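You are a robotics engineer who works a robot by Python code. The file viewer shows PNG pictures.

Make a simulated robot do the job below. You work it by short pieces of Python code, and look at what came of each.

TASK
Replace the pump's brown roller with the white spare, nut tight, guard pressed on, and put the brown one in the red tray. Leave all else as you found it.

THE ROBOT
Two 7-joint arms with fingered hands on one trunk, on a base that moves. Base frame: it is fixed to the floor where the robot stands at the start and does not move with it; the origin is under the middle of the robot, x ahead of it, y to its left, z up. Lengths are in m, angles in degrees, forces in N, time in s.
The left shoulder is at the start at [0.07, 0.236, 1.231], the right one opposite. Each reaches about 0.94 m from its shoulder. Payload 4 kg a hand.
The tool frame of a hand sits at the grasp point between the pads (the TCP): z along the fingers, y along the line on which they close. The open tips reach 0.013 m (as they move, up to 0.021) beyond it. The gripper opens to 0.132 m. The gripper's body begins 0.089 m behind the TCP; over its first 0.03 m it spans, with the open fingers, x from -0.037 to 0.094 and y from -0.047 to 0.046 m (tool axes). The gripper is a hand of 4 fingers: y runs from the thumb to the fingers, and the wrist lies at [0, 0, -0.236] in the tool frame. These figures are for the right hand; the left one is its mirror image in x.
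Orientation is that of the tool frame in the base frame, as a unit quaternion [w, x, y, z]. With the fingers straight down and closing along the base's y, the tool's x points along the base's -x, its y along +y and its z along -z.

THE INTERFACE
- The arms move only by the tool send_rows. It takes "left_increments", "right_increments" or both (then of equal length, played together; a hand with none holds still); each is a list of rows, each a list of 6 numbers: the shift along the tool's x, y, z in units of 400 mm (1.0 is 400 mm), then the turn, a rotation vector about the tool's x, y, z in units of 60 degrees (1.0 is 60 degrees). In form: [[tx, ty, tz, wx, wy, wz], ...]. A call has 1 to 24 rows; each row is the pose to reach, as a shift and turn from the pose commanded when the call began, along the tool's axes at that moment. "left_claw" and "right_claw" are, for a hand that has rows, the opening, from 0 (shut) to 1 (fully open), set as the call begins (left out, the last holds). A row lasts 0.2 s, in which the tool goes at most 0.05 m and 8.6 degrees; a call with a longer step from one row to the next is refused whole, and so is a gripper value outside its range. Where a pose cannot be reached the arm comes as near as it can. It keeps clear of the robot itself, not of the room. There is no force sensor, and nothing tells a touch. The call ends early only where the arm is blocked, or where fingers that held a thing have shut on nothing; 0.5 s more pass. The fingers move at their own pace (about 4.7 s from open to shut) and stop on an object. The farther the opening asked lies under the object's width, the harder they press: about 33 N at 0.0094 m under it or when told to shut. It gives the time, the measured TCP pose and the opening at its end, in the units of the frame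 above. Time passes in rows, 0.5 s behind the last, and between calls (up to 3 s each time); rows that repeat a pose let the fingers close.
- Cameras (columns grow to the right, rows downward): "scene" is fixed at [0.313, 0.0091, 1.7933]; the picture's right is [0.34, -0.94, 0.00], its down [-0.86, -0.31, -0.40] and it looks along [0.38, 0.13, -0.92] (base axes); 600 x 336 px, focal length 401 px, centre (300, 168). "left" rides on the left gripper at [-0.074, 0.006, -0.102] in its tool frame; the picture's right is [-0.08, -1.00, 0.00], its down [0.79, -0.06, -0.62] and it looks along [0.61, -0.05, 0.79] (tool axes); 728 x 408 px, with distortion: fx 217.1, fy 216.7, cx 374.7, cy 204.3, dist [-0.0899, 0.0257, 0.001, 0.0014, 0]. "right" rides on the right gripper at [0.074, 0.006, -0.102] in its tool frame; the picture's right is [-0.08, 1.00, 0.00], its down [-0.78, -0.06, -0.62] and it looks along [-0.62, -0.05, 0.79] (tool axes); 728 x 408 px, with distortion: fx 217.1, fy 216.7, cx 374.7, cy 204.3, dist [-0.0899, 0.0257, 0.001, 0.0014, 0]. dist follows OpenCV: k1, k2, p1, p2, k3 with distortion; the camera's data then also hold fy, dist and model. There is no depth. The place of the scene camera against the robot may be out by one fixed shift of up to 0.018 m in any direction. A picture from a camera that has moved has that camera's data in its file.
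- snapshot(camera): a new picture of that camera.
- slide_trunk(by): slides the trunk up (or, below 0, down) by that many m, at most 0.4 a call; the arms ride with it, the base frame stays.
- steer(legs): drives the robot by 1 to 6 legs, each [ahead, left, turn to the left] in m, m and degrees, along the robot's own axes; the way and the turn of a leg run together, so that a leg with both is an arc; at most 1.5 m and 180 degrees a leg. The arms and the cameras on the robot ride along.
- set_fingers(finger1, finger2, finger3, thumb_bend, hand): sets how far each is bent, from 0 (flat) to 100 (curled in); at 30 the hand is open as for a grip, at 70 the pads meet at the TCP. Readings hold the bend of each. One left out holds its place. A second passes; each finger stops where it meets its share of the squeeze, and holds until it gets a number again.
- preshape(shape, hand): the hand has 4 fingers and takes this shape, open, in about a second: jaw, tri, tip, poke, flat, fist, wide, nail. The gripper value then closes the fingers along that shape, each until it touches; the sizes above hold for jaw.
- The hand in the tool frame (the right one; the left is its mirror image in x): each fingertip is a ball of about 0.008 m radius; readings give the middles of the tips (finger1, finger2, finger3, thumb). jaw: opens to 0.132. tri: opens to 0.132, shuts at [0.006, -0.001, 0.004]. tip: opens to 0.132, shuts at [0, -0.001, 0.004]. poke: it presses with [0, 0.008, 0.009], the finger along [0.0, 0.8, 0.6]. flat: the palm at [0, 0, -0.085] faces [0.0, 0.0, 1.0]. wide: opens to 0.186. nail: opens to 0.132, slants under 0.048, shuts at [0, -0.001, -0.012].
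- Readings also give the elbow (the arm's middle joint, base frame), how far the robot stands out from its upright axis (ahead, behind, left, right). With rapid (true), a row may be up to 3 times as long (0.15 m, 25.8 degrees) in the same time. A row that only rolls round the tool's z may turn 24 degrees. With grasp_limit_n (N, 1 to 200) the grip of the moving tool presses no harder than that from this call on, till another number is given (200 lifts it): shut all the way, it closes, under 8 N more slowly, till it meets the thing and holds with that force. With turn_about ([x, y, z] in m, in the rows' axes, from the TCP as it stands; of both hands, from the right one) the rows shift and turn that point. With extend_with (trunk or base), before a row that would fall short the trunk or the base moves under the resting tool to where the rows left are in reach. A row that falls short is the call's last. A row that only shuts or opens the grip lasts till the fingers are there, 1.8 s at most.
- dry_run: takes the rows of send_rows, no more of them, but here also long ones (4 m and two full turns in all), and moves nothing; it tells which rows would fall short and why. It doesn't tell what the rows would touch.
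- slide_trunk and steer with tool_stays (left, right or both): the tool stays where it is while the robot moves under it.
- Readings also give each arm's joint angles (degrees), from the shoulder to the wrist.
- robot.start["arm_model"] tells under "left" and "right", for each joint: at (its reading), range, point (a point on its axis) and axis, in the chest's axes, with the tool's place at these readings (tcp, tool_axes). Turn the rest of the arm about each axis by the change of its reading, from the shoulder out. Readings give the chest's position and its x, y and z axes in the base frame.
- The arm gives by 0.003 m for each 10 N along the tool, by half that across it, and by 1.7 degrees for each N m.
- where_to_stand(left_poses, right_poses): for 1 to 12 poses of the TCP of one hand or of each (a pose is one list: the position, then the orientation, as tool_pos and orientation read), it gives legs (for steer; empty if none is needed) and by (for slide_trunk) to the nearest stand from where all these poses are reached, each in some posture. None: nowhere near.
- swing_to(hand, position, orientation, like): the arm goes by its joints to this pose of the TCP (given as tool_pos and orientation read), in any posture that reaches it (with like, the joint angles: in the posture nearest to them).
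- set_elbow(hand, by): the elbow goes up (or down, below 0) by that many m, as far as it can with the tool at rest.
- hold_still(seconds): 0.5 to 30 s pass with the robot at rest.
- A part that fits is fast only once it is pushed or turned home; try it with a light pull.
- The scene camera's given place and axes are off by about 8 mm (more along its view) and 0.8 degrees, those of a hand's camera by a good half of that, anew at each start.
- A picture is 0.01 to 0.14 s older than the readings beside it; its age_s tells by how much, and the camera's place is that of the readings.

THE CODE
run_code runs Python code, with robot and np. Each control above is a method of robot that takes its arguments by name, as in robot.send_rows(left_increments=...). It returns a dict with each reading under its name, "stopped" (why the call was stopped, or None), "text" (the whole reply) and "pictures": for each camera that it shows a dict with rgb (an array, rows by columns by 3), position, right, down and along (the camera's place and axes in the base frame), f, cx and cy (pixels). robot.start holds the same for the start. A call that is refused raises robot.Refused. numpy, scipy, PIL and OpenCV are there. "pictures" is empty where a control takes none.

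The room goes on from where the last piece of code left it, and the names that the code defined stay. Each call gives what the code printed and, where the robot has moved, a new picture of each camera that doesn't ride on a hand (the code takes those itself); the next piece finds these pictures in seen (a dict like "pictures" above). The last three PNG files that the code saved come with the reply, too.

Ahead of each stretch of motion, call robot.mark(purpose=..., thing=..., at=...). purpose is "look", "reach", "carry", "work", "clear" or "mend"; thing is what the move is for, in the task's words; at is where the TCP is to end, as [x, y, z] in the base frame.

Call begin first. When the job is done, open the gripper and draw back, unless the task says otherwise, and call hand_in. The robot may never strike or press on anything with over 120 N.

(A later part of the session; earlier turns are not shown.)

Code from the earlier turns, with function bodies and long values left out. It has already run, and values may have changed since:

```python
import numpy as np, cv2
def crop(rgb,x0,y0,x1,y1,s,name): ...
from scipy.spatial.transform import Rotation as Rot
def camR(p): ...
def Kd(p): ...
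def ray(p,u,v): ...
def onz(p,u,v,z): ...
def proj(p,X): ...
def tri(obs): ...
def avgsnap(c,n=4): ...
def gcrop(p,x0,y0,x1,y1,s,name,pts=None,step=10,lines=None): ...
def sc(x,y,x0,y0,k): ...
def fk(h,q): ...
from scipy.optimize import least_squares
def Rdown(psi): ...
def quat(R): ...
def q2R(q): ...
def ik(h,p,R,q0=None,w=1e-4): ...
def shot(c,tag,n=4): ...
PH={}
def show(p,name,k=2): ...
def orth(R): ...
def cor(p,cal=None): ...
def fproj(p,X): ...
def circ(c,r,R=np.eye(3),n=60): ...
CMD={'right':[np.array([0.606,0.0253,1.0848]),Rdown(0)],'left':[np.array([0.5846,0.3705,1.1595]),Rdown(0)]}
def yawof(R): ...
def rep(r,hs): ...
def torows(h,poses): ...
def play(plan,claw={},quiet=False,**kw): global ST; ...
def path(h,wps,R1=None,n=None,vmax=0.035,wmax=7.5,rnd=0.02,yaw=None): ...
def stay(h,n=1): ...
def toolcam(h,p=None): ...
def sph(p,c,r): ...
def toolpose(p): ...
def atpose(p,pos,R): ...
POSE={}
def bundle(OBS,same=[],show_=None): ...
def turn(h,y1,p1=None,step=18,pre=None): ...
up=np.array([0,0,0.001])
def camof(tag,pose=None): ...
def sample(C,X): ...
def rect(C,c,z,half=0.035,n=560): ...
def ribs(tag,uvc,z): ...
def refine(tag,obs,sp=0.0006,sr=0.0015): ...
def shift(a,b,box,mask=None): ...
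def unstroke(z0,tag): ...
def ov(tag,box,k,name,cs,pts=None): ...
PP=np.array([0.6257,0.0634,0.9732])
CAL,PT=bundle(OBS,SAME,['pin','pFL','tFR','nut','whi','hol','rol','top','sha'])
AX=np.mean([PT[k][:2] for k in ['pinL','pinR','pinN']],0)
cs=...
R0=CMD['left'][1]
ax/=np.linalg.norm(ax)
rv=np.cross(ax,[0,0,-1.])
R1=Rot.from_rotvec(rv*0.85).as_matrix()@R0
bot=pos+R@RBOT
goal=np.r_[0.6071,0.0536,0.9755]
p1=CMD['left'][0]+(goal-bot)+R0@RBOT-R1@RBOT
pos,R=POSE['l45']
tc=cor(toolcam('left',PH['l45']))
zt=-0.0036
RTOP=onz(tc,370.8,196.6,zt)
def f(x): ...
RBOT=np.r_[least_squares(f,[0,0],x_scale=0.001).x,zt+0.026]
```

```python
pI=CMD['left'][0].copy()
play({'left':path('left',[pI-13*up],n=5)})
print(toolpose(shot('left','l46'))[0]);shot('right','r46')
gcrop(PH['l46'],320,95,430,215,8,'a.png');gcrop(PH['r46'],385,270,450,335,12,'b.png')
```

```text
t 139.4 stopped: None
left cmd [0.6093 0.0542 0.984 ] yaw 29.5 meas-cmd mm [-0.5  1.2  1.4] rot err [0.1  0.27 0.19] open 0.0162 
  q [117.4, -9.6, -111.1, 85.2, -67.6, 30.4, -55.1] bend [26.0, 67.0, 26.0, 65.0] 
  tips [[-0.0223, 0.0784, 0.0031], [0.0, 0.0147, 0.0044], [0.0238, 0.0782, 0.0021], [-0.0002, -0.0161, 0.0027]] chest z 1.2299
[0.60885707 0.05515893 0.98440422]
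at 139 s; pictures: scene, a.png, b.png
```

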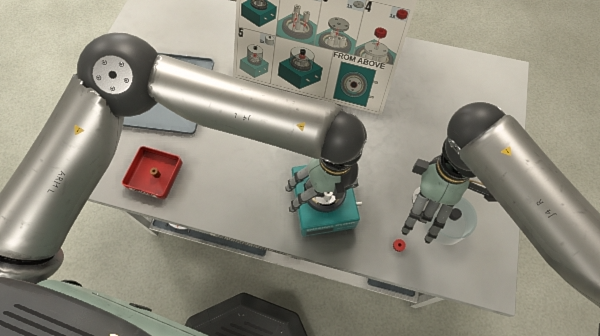

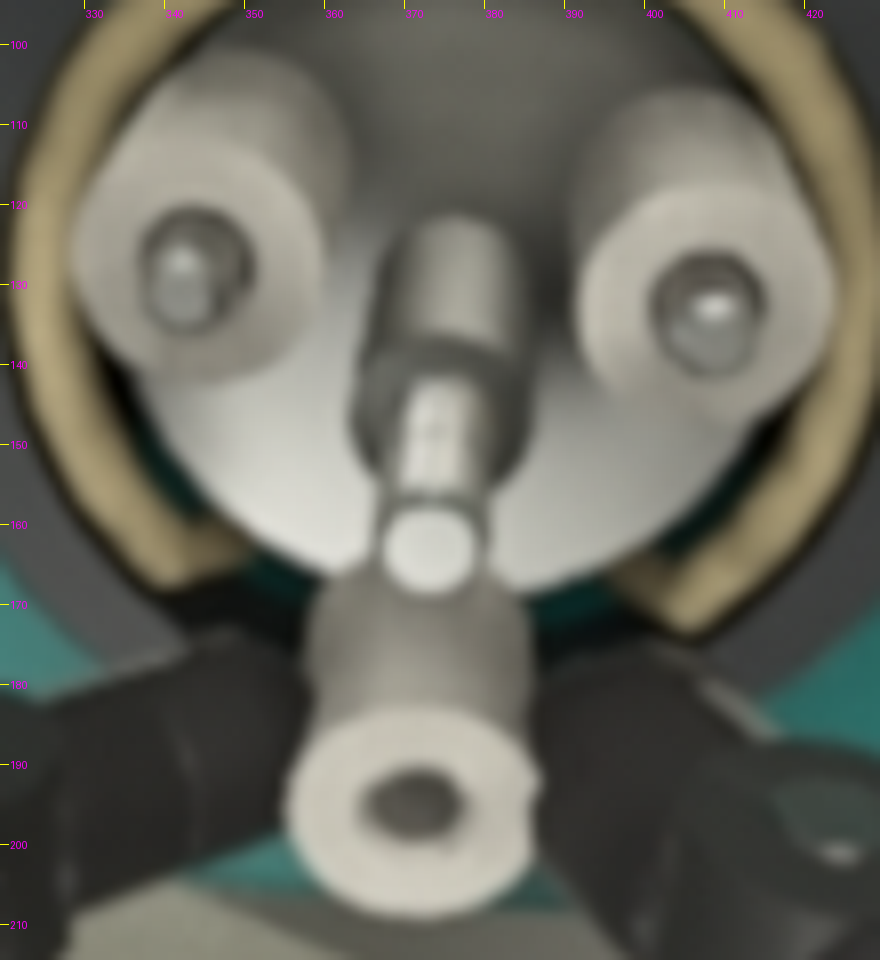

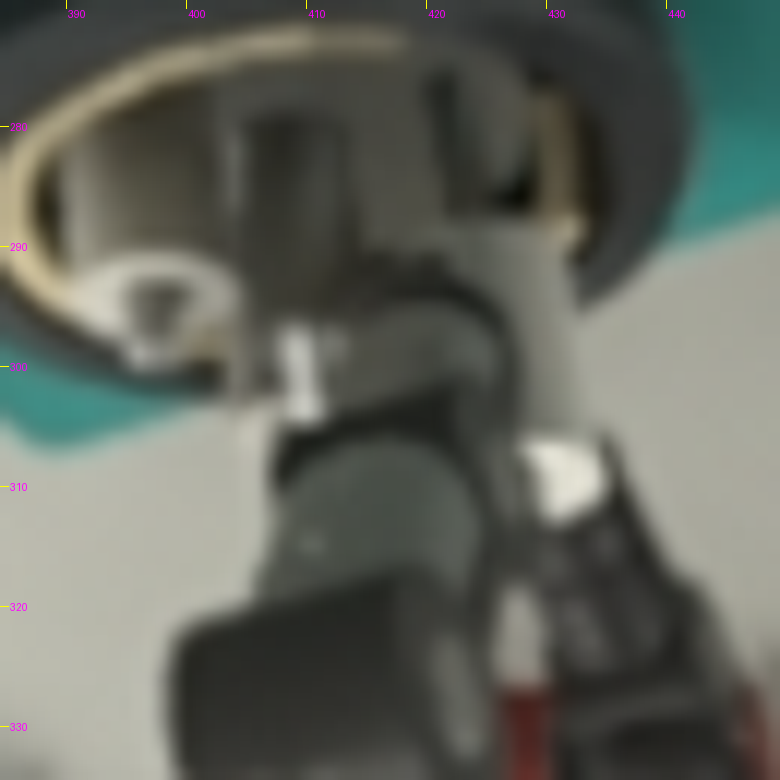

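```python
play({'left':path('left',[pI-34.5*up+[-0.0003,-0.0002,0]],n=5)})
print(toolpose(shot('left','l47'))[0])
robot.mark(purpose="clear",thing="white spare roller",at=[0.62,0.25,1.01])
play({'left':stay('left',1)},claw={'left':0.028})
print(toolpose(shot('left','l48'))[0]);shot('right','r48')
gcrop(PH['l47'],300,90,460,230,6,'a.png');gcrop(PH['l48'],300,90,460,230,6,'b.png');gcrop(PH['r48'],300,110,460,240,8,'c.png')
```

```text
t 140.7 stopped: None
left cmd [0.609  0.054  0.9625] yaw 29.5 meas-cmd mm [-2.4 -0.1  2.1] rot err [0.1  0.27 0.19] open 0.015 
  q [115.2, -10.2, -112.2, 85.1, -66.5, 28.4, -54.6] bend [27.0, 67.0, 26.0, 66.0] 
  tips [[-0.0231, 0.0773, 0.0037], [0.0004, 0.0145, 0.0047], [0.0238, 0.0782, 0.0021], [-0.0002, -0.0161, 0.0027]] chest z 1.2299
[0.60721541 0.05319727 0.96413398]
t 142.2 stopped: None
left cmd [0.609  0.054  0.9625] yaw 29.5 meas-cmd mm [-2.5 -0.5  2.3] rot err [0.1  0.27 0.19] open 0.0284 
  q [115.2, -10.2, -112.2, 85.1, -66.5, 28.4, -54.6] bend [6.0, 62.0, 4.0, 61.0] 
  tips [[-0.0232, 0.0967, -0.0069], [-0.0006, 0.0225, 0.0054], [0.023, 0.0992, -0.0089], [0.0003, -0.0236, 0.0025]] chest z 1.2299
[0.60706868 0.05278971 0.96433483]
at 142 s; pictures: scene, a.png, b.png, c.png
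```

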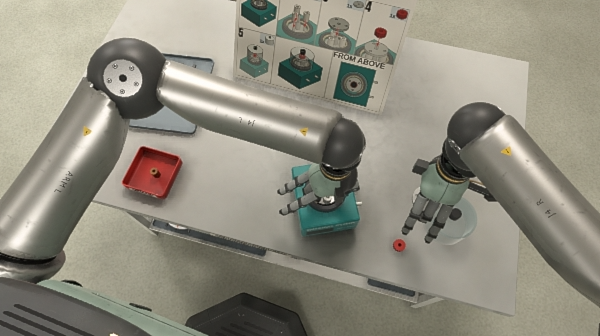

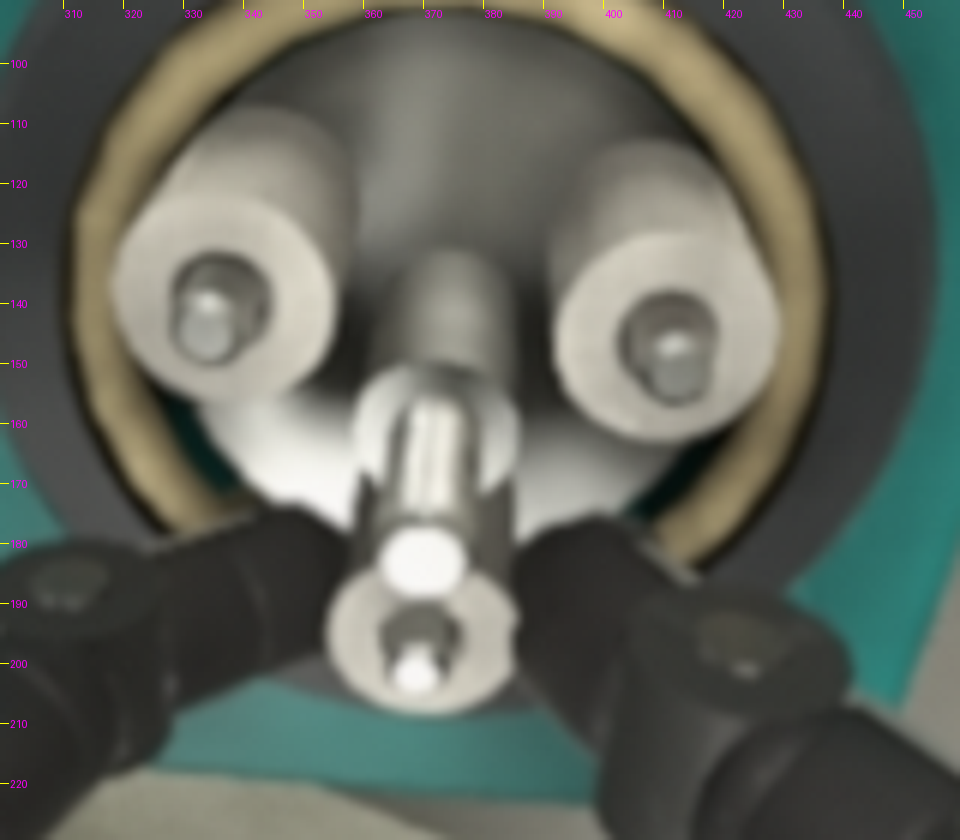

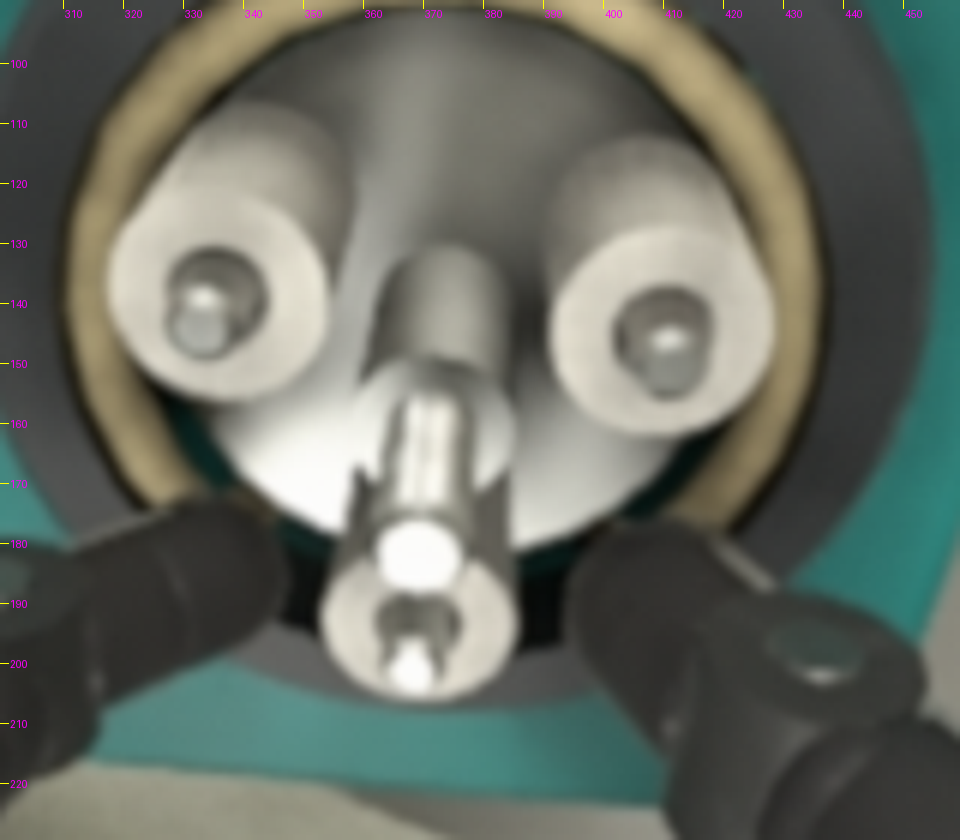

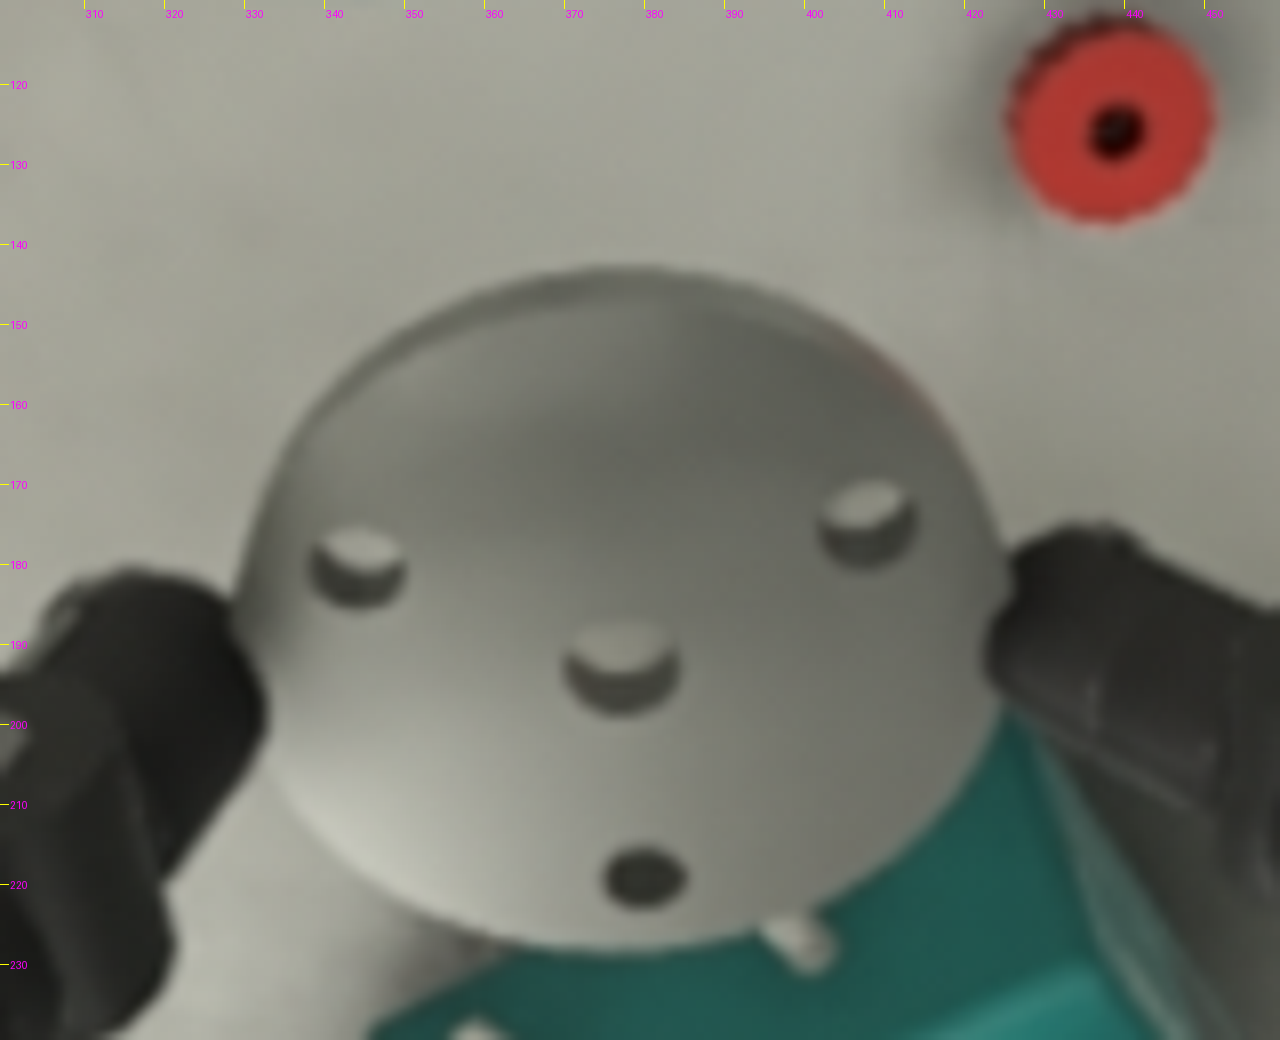

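```python
p0=CMD['left'][0];LW=np.array([0.59,0.31,1.005])
robot.mark(purpose="clear",thing="white spare roller",at=list(LW))
pl=path('left',[[p0[0],p0[1],1.02],LW],R1=Rdown(29.5),rnd=0.02,n=12)
play({'left':pl})
shot('left','l49');shot('right','r49');shot('scene','s49')
robot.mark(purpose="carry",thing="rotor plate",at=[*AX,0.974])
play({'right':path('right',[PP+38*up,PP+24*up],rnd=0.008,n=11)})
print(toolpose(shot('right','r50'))[0]);shot('left','l50')
gcrop(PH['r49'],370,250,460,330,10,'a.png');gcrop(PH['r50'],300,80,460,240,7,'b.png');gcrop(PH['l50'],510,190,660,310,8,'c.png')
```

```text
t 145.6 stopped: None
left cmd [0.59  0.31  1.005] yaw 29.5 meas-cmd mm [-1.4 -0.2  1.6] rot err [ 0.14 -0.08  0.16] open 0.0287 
  q [125.5, 32.0, -116.7, 121.6, -68.9, 21.6, -63.7] bend [2.0, 62.0, 2.0, 61.0] 
  tips [[-0.0225, 0.1028, -0.0119], [-0.0006, 0.0225, 0.0054], [0.0232, 0.1003, -0.0102], [-0.0007, -0.0241, 0.0031]] chest z 1.2325
t 148.9 stopped: None
right cmd [0.6257 0.0634 0.9972] yaw 89.0 meas-cmd mm [ 0.4  0.5 -0.8] rot err [-0.16  0.33  0.35] open 0.053 
  q [121.4, 24.5, -115.9, 111.0, -68.8, 22.2, -5.0] bend [27.0, 54.0, 27.0, 54.0] 
  tips [[0.0236, 0.0782, 0.0041], [-0.0005, 0.0342, 0.0048], [-0.0233, 0.0777, 0.005], [0.0001, -0.0358, 0.0032]] chest z 1.2307
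[0.62515126 0.06372451 0.99627346]
at 149 s; pictures: scene, a.png, b.png, c.png
```

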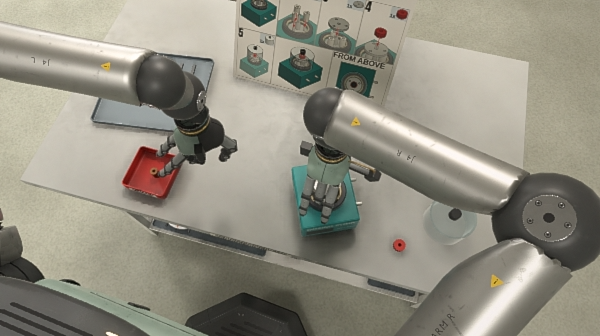

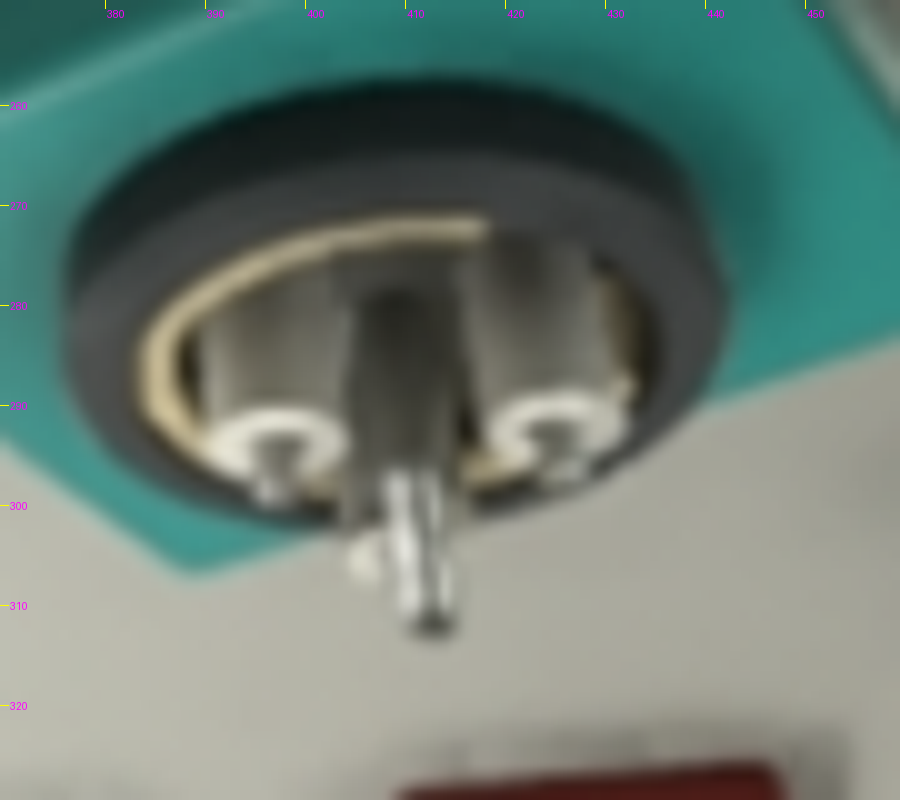

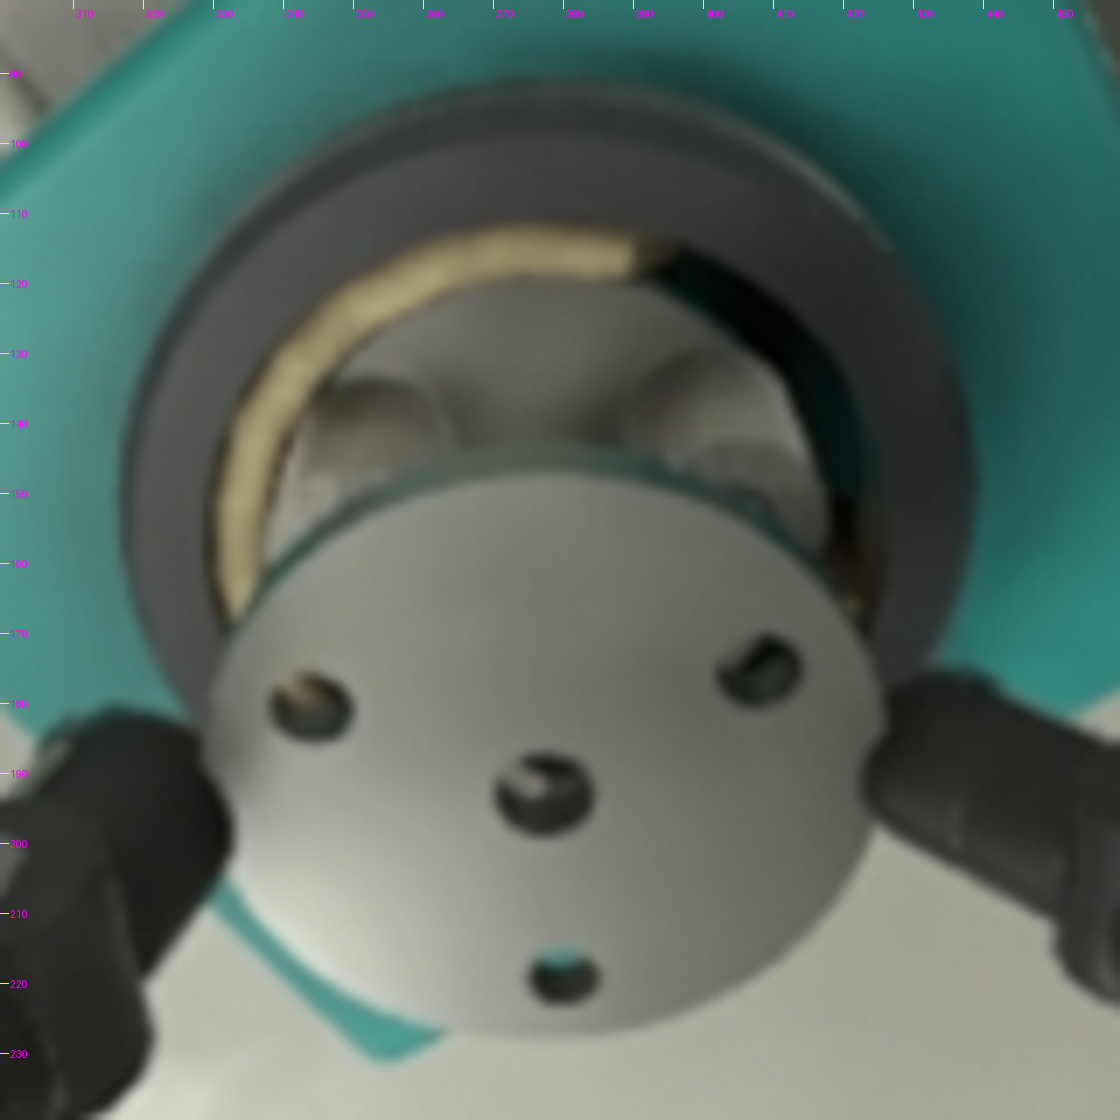

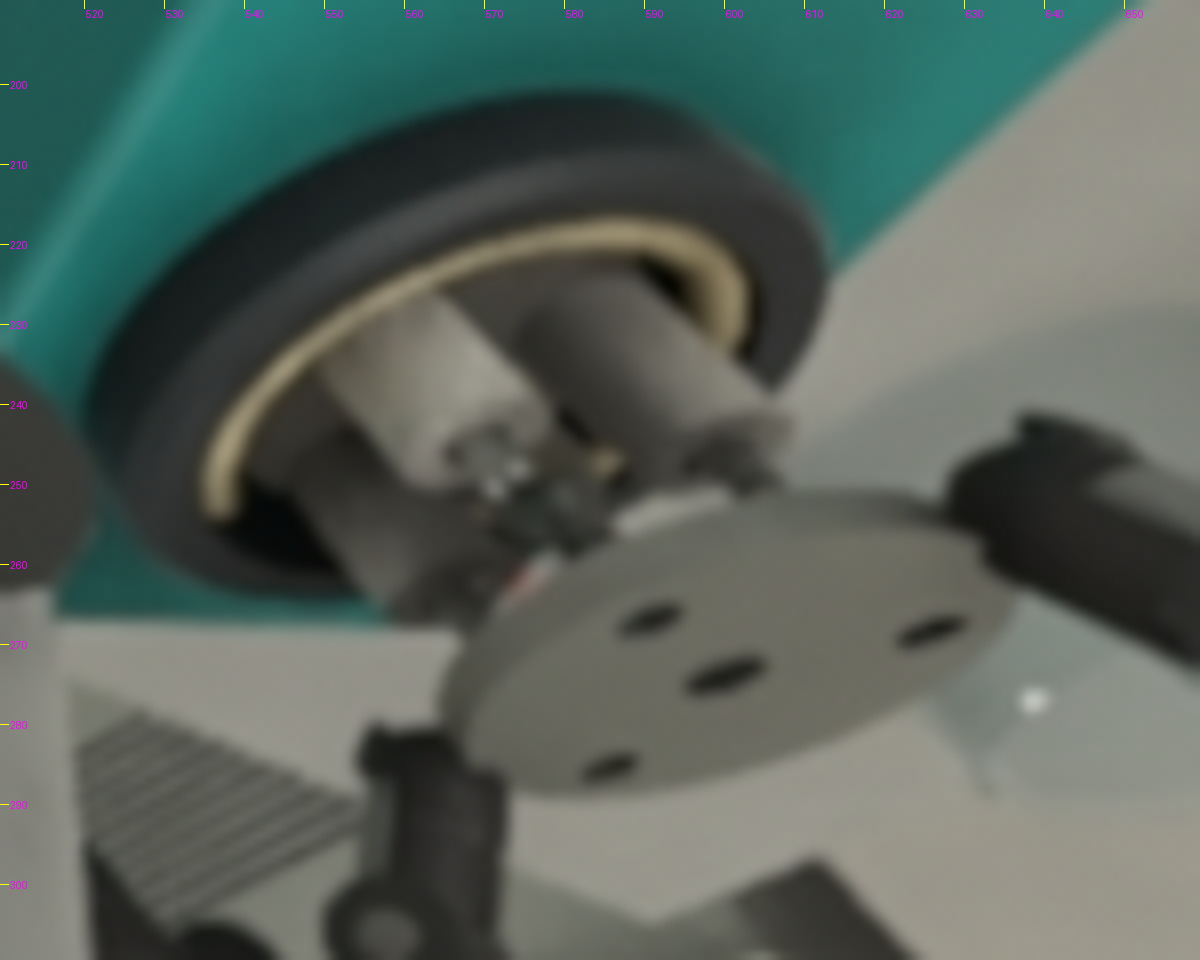

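```python
from scipy.ndimage import gaussian_filter, map_coordinates
def teal(p):
    im=p['rgb'].astype(float);return gaussian_filter(np.clip(((im[...,1]+im[...,2])/2-im[...,0])/(im[...,1]+10),0,0.6),0.8)
def edgepts(C,X,Nn,w=0.005):
    T=teal(C);t=np.linspace(-w,w,41);out=[]
    for x,n in zip(X,Nn):
        uv=fproj(C,x+t[:,None]*n)
        if uv.min()<2 or uv[:,0].max()>725:out.append([np.nan]*2);continue
        v=map_coordinates(T,[uv[:,1],uv[:,0]],order=1);lo,hi=v[:5].mean(),v[-5:].mean()
        if hi<0.3 or lo>0.12:out.append([np.nan]*2);continue
        s0=np.clip((v-lo)/(hi-lo),0,1);k=len(t)-s0.sum()-0.5
        out.append(fproj(C,x+np.interp(k,np.arange(41),t)*n)[0])
    return np.array(out)
def ringfit(tag,pose=None,z=0.946):
    C=camof(tag,pose);y=yawof((pose or POSE.get(tag,toolpose(PH[tag])))[1]);a=np.radians(y+180+np.arange(-105,106,5));Nn=np.c_[np.cos(a),np.sin(a),0*a]
    uv=edgepts(C,np.r_[AX,z]+Nn*0.0465,Nn)
    r=np.array([np.linalg.norm(onz(C,*q,z)[:2]-AX) if np.isfinite(q[0]) else np.nan for q in uv]);return a,r
def ringoff(tag,ref):
    a,r=ringfit(tag,toolpose(PH[tag]));_,r0=ringfit(ref);ok=np.isfinite(r-r0)
    A=np.c_[np.cos(a),np.sin(a),np.ones(len(a))][ok];x=np.linalg.lstsq(A,(r-r0)[ok],rcond=None)[0]
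    x2=np.linalg.lstsq(A[:,:2],(r-r0)[ok],rcond=None)[0]
    p,R=toolpose(PH[tag]);print(tag,'n',ok.sum(),'ring seen off by mm',(x*1000).round(2),(x2*1000).round(2),'rms',(np.std(A@x-(r-r0)[ok])*1000).round(2))
    return p-np.r_[x2,0],R
refine('r31',[('pinR',(344.6,181.3)),('pinN',(408.5,176.8)),('pinL',(379.6,220.2))])
HOL={k:(PT[k]-POSE['r34'][0])@POSE['r34'][1] for k in ['holC','holL','holR','holN']};print({k:v.round(4) for k,v in HOL.items()})
tc=cor(toolcam('right',PH['r50']))
HOL={k:onz(tc,*uv,0.0019) for k,uv in {'holC':(377.3,193),'holL':(380.1,219.2),'holR':(344.1,180.6),'holN':(408,175.3)}.items()}
print({k:v.round(4) for k,v in HOL.items()})
print(ringoff('r31','r30')[0],POSE['r31'][0])
for t in ['r33','r50']:
    pos,R=ringoff(t,'r30');print(pos)
    for k,j in [('holC','shaft'),('holL','pinL'),('holR','pinR'),('holN','pinN')]:print(k,((pos+R@HOL[k]-PT[j])*1000).round(1))
```

```text
r31 pose [0.6252 0.0636 0.9738] d [ 0.  -0.2 -0.4 -0.  -0.   0.1] res [ 0.  -0.  -0.2  0.   0.2 -0.1]
{'holC': array([ 0.0006, -0.0001,  0.0017]), 'holL': array([-0.0204,  0.0003,  0.0017]), 'holR': array([ 0.0108, -0.0184,  0.0014]), 'holN': array([0.0114, 0.0179, 0.0018])}
{'holC': array([ 0.0005, -0.0002,  0.0019]), 'holL': array([-0.0205,  0.0003,  0.0019]), 'holR': array([ 0.0105, -0.0186,  0.0019]), 'holN': array([0.0114, 0.0177, 0.0019])}
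r31 n 39 ring seen off by mm [0.03 0.78 0.41] [0.03 0.25] rms 0.15
[0.62508781 0.06359342 0.97419005] [0.62515759 0.06362432 0.97375891]
r33 n 43 ring seen off by mm [0.17 0.23 0.14] [0.17 0.06] rms 0.15
[0.62589973 0.06418072 0.99883302]
holC [ 1.2 -0.4 10.5]
holL [ 0.5 -0.2 25.1]
holR [ 1.   0.1 25. ]
holN [ 0.9 -0.5 25.1]
r50 n 43 ring seen off by mm [-0.34  0.13  0.11] [-0.34 -0.01] rms 0.11
[0.62549129 0.0637361  0.99627346]
holC [ 0.8 -0.9  7.9]
holL [ 0.  -0.7 22.5]
holR [ 0.6 -0.3 22.5]
holN [ 0.5 -1.  22.6]
at 149 s; pictures: none, as the robot has not moved
```

```python
PQ=PP+np.array([-0.0004,0.0006,0])
play({'right':[(PQ+z*up,Rdown(89)) for z in [23.5,22.5,21,19,16,13,11.5]]})
shot('right','r51');shot('left','l51')
pos,R=ringoff('r51','r30');print(pos)
for k,j in [('holC','shaft'),('holL','pinL'),('holR','pinR'),('holN','pinN')]:print(k,((pos+R@HOL[k]-PT[j])*1000).round(1))
gcrop(PH['r51'],300,110,460,240,8,'b.png');gcrop(PH['l51'],510,190,660,310,7,'c.png')
```

```text
t 150.7 stopped: None
right cmd [0.6253 0.064  0.9847] yaw 89.0 meas-cmd mm [ 0.7 -0.5 -1. ] rot err [-0.16  0.33  0.35] open 0.0527 
  q [120.0, 24.4, -116.4, 111.1, -68.1, 20.8, -4.8] bend [27.0, 54.0, 27.0, 54.0] 
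  tips [[0.0236, 0.0782, 0.0041], [-0.0005, 0.0342, 0.0048], [-0.0233, 0.0777, 0.005], [0.0001, -0.0358, 0.0032]] chest z 1.2307
r51 n 42 ring seen off by mm [ 0.02  0.08 -0.01] [0.02 0.09] rms 0.17
[0.62522655 0.06387859 0.98352738]
holC [ 0.5 -0.7 -4.8]
holL [-0.2 -0.5  9.7]
holR [ 0.3 -0.2  9.8]
holN [ 0.3 -0.9  9.9]
at 151 s; pictures: scene, b.png, c.png
```

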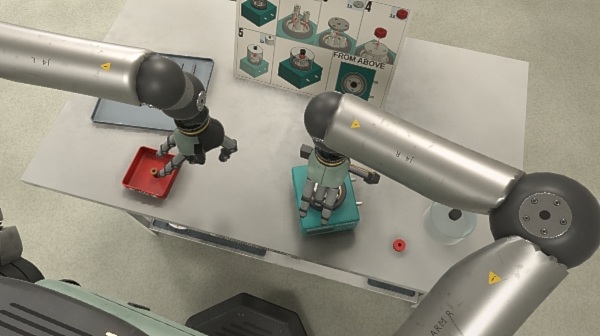

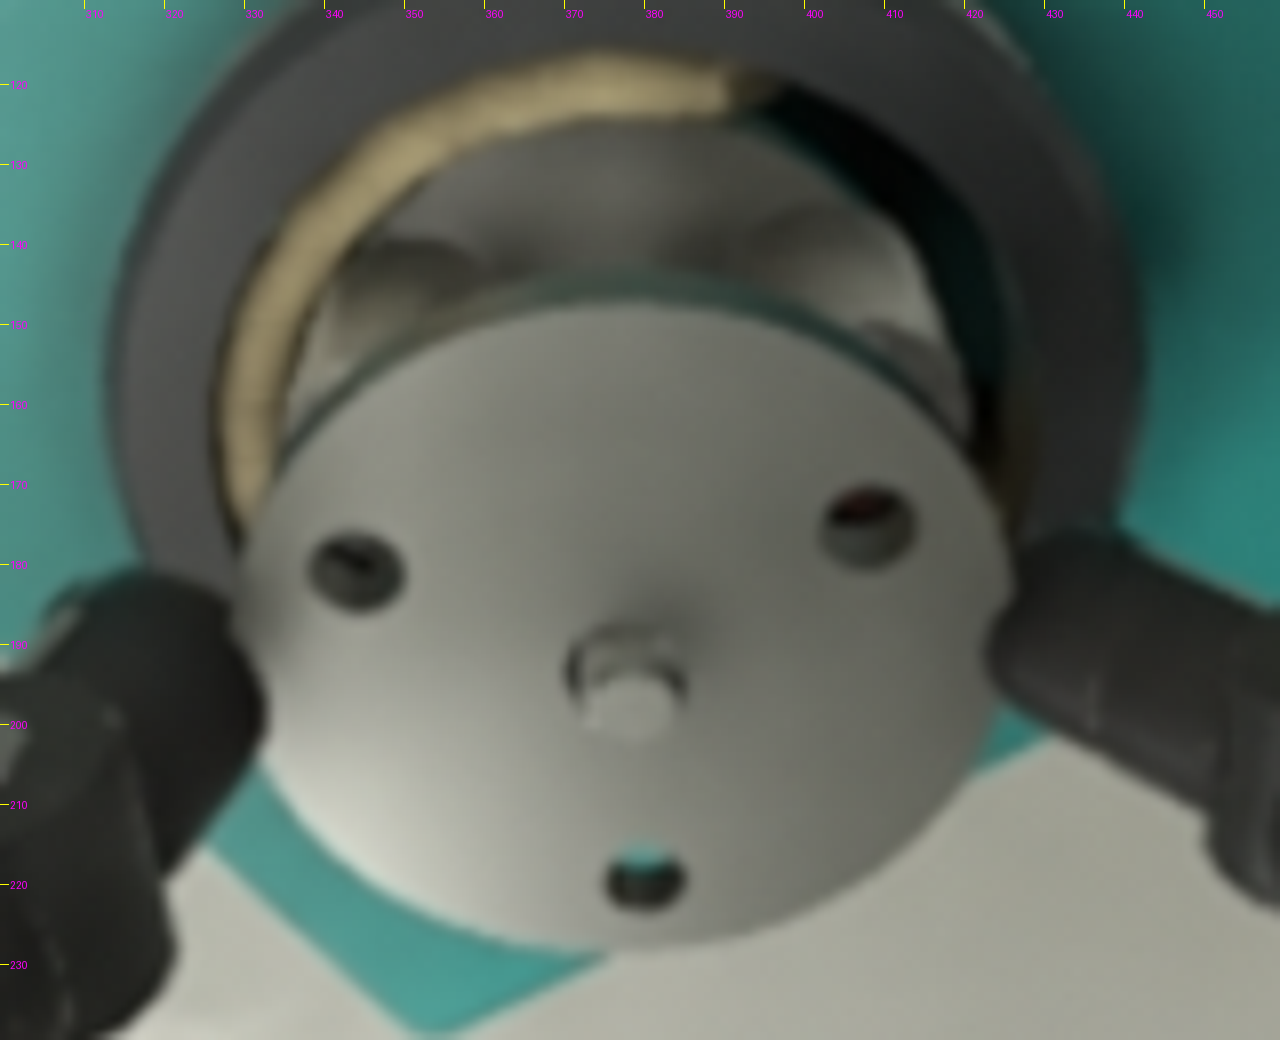

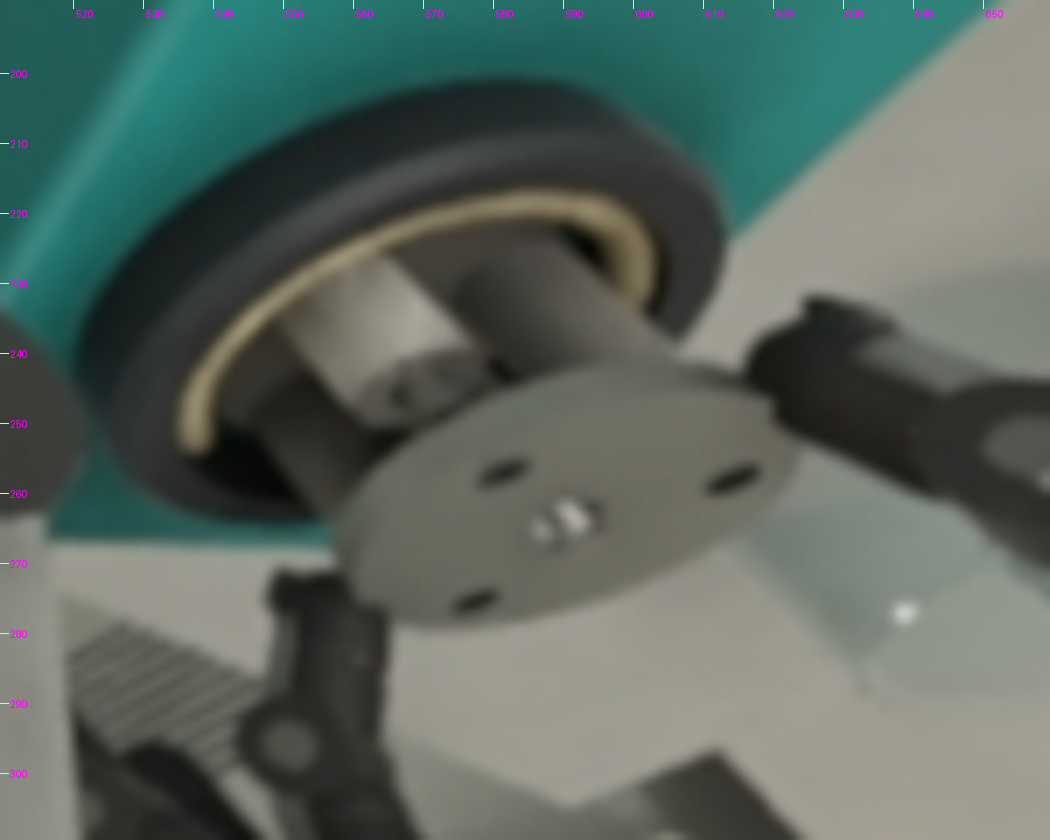

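```python
PQ=PQ+[0,0.0004,0]
play({'right':[(PQ+z*up,Rdown(88.8)) for z in [10,8,5.5,3,1,-0.3]]})
shot('right','r52');shot('left','l52')
pos,R=ringoff('r52','r30');print(pos)
gcrop(PH['r52'],300,110,460,240,8,'b.png');gcrop(PH['l52'],510,190,660,310,7,'c.png')
```

```text
t 152.2 stopped: None
right cmd [0.6253 0.0644 0.9729] yaw 88.8 meas-cmd mm [-0.8  1.7  0.9] rot err [-0.24  0.25 -0.26] open 0.0527 
  q [119.1, 23.9, -117.3, 111.0, -67.0, 19.7, -4.0] bend [27.0, 54.0, 27.0, 54.0] 
  tips [[0.0236, 0.0782, 0.0041], [-0.0005, 0.0342, 0.0048], [-0.0233, 0.0777, 0.005], [0.0001, -0.0358, 0.0032]] chest z 1.2312
r52 n 40 ring seen off by mm [-0.44  0.65  0.14] [-0.45  0.47] rms 0.13
[0.62508544 0.06527786 0.97374425]
at 152 s; pictures: scene, b.png, c.png
```

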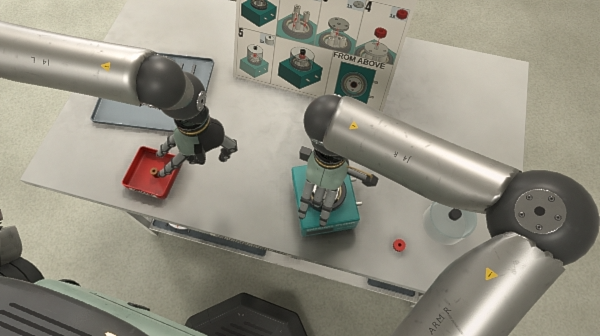

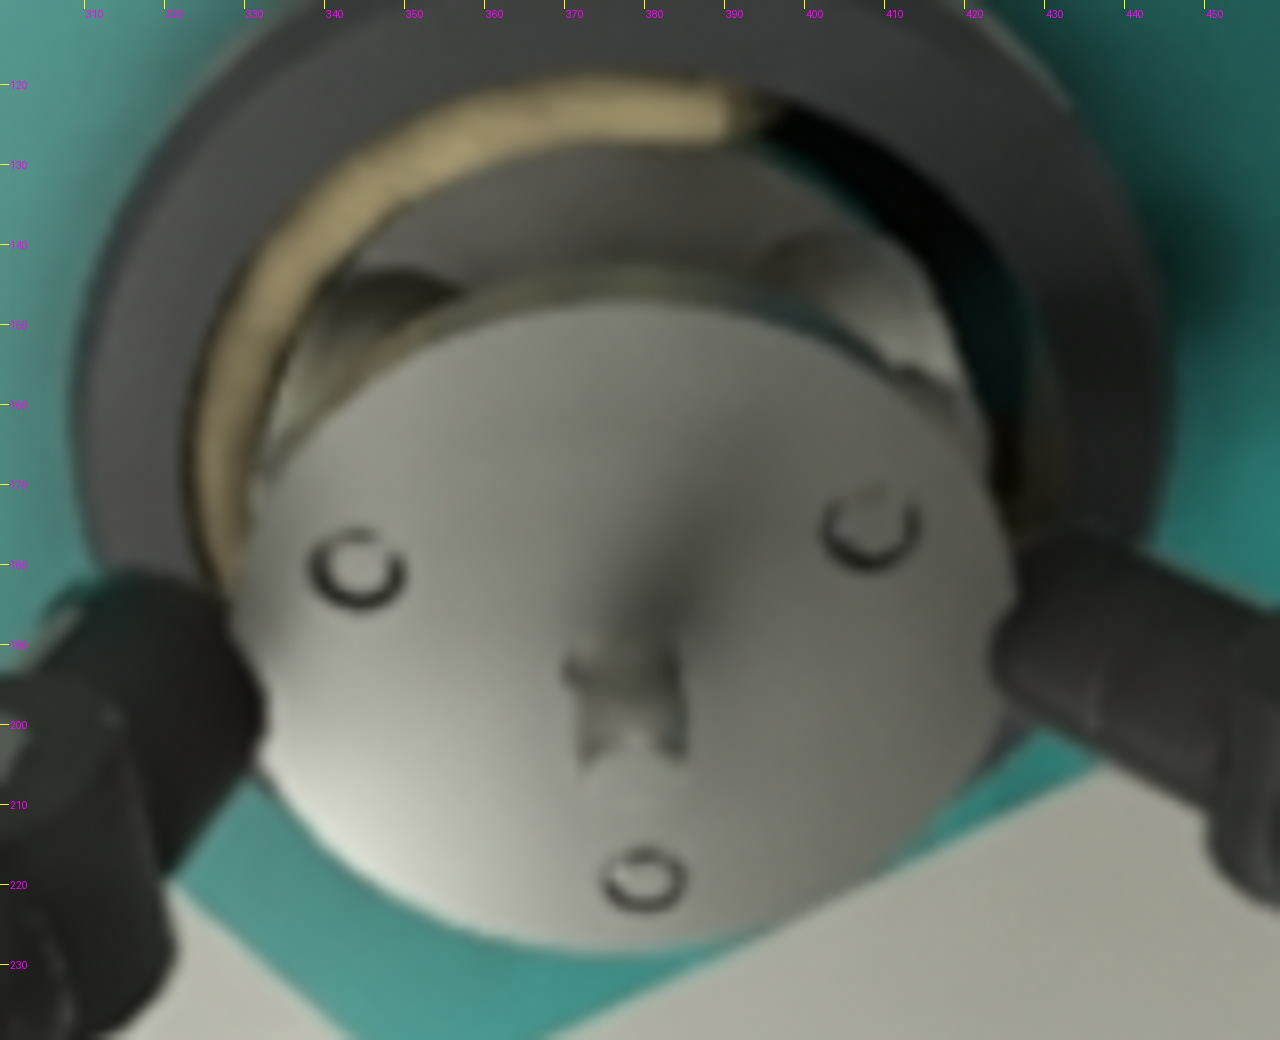

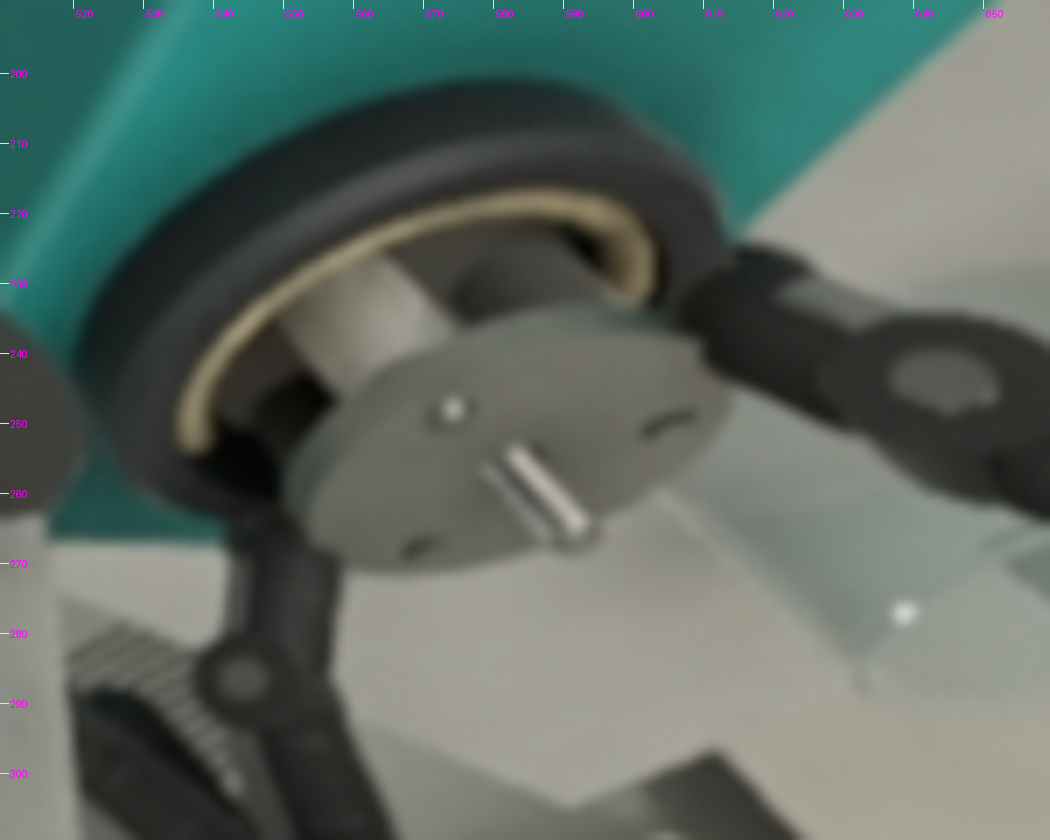

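```python
robot.mark(purpose="clear",thing="rotor plate",at=[*AX,1.01])
play({'right':stay('right',1)},claw={'right':0.068})
shot('right','r53')
play({'right':path('right',[PQ+36*up],n=4)})
shot('right','r54');shot('left','l54')
NT=PT['nuttab']
robot.mark(purpose="reach",thing="nut",at=[NT[0],NT[1],0.8755])
NS2=NT[:2]+[0.0005,-0.0015]
play({'right':path('right',[[0.62,0.04,1.025],[0.595,-0.09,1.02],[*NS2,0.97],[*NS2,0.897]],yaw=170,rnd=0.03,n=15)},claw={'right':0.040},grasp_limit_n=15)
print(toolpose(shot('right','r55'))[0]);shot('left','l55');shot('scene','s55')
gcrop(PH['r54'],300,80,460,220,7,'a.png');gcrop(PH['l55'],510,190,660,310,7,'c.png')
ov('r55',(320,130,440,230),8,'b.png',[circ(NT,0.0138),circ(NT,0.004)])
```

```text
t 154.1 stopped: None
right cmd [0.6253 0.0644 0.9729] yaw 88.8 meas-cmd mm [-0.6  1.7  0.4] rot err [-0.24  0.25 -0.26] open 0.0681 
  q [119.1, 23.9, -117.3, 111.0, -66.9, 19.6, -4.0] bend [5.0, 50.0, 0.0, 49.0] 
  tips [[0.0227, 0.0985, -0.0078], [-0.0001, 0.0414, 0.0055], [-0.0231, 0.1033, -0.0125], [-0.0003, -0.0438, 0.0032]] chest z 1.2311
t 155.2 stopped: None
right cmd [0.6253 0.0644 1.0092] yaw 88.8 meas-cmd mm [0.2 1.7 0.5] rot err [-0.08  0.41 -0.1 ] open 0.0681 
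  q [122.5, 24.4, -115.2, 110.7, -69.6, 23.8, -4.6] bend [4.0, 50.0, 0.0, 49.0] 
  tips [[0.0233, 0.0992, -0.0086], [-0.0001, 0.0414, 0.0055], [-0.0221, 0.1031, -0.0124], [0.0, -0.0445, 0.0038]] chest z 1.2311
t 158.8 stopped: None
right cmd [ 0.5866 -0.1332  0.897 ] yaw 170.0 meas-cmd mm [-2.2  1.5  0.2] rot err [0.25 0.21 0.13] open 0.0383 
  q [116.2, 55.4, -128.0, 120.4, -69.0, 4.8, -109.2] bend [3.0, 58.0, 3.0, 59.0] 
  tips [[0.023, 0.1, -0.0098], [0.0, 0.0279, 0.0052], [-0.0231, 0.0988, -0.0089], [-0.0004, -0.0288, 0.0043]] chest z 1.2312
[ 0.5843654  -0.13194496  0.89689609]
at 159 s; pictures: scene, a.png, c.png, b.png
```

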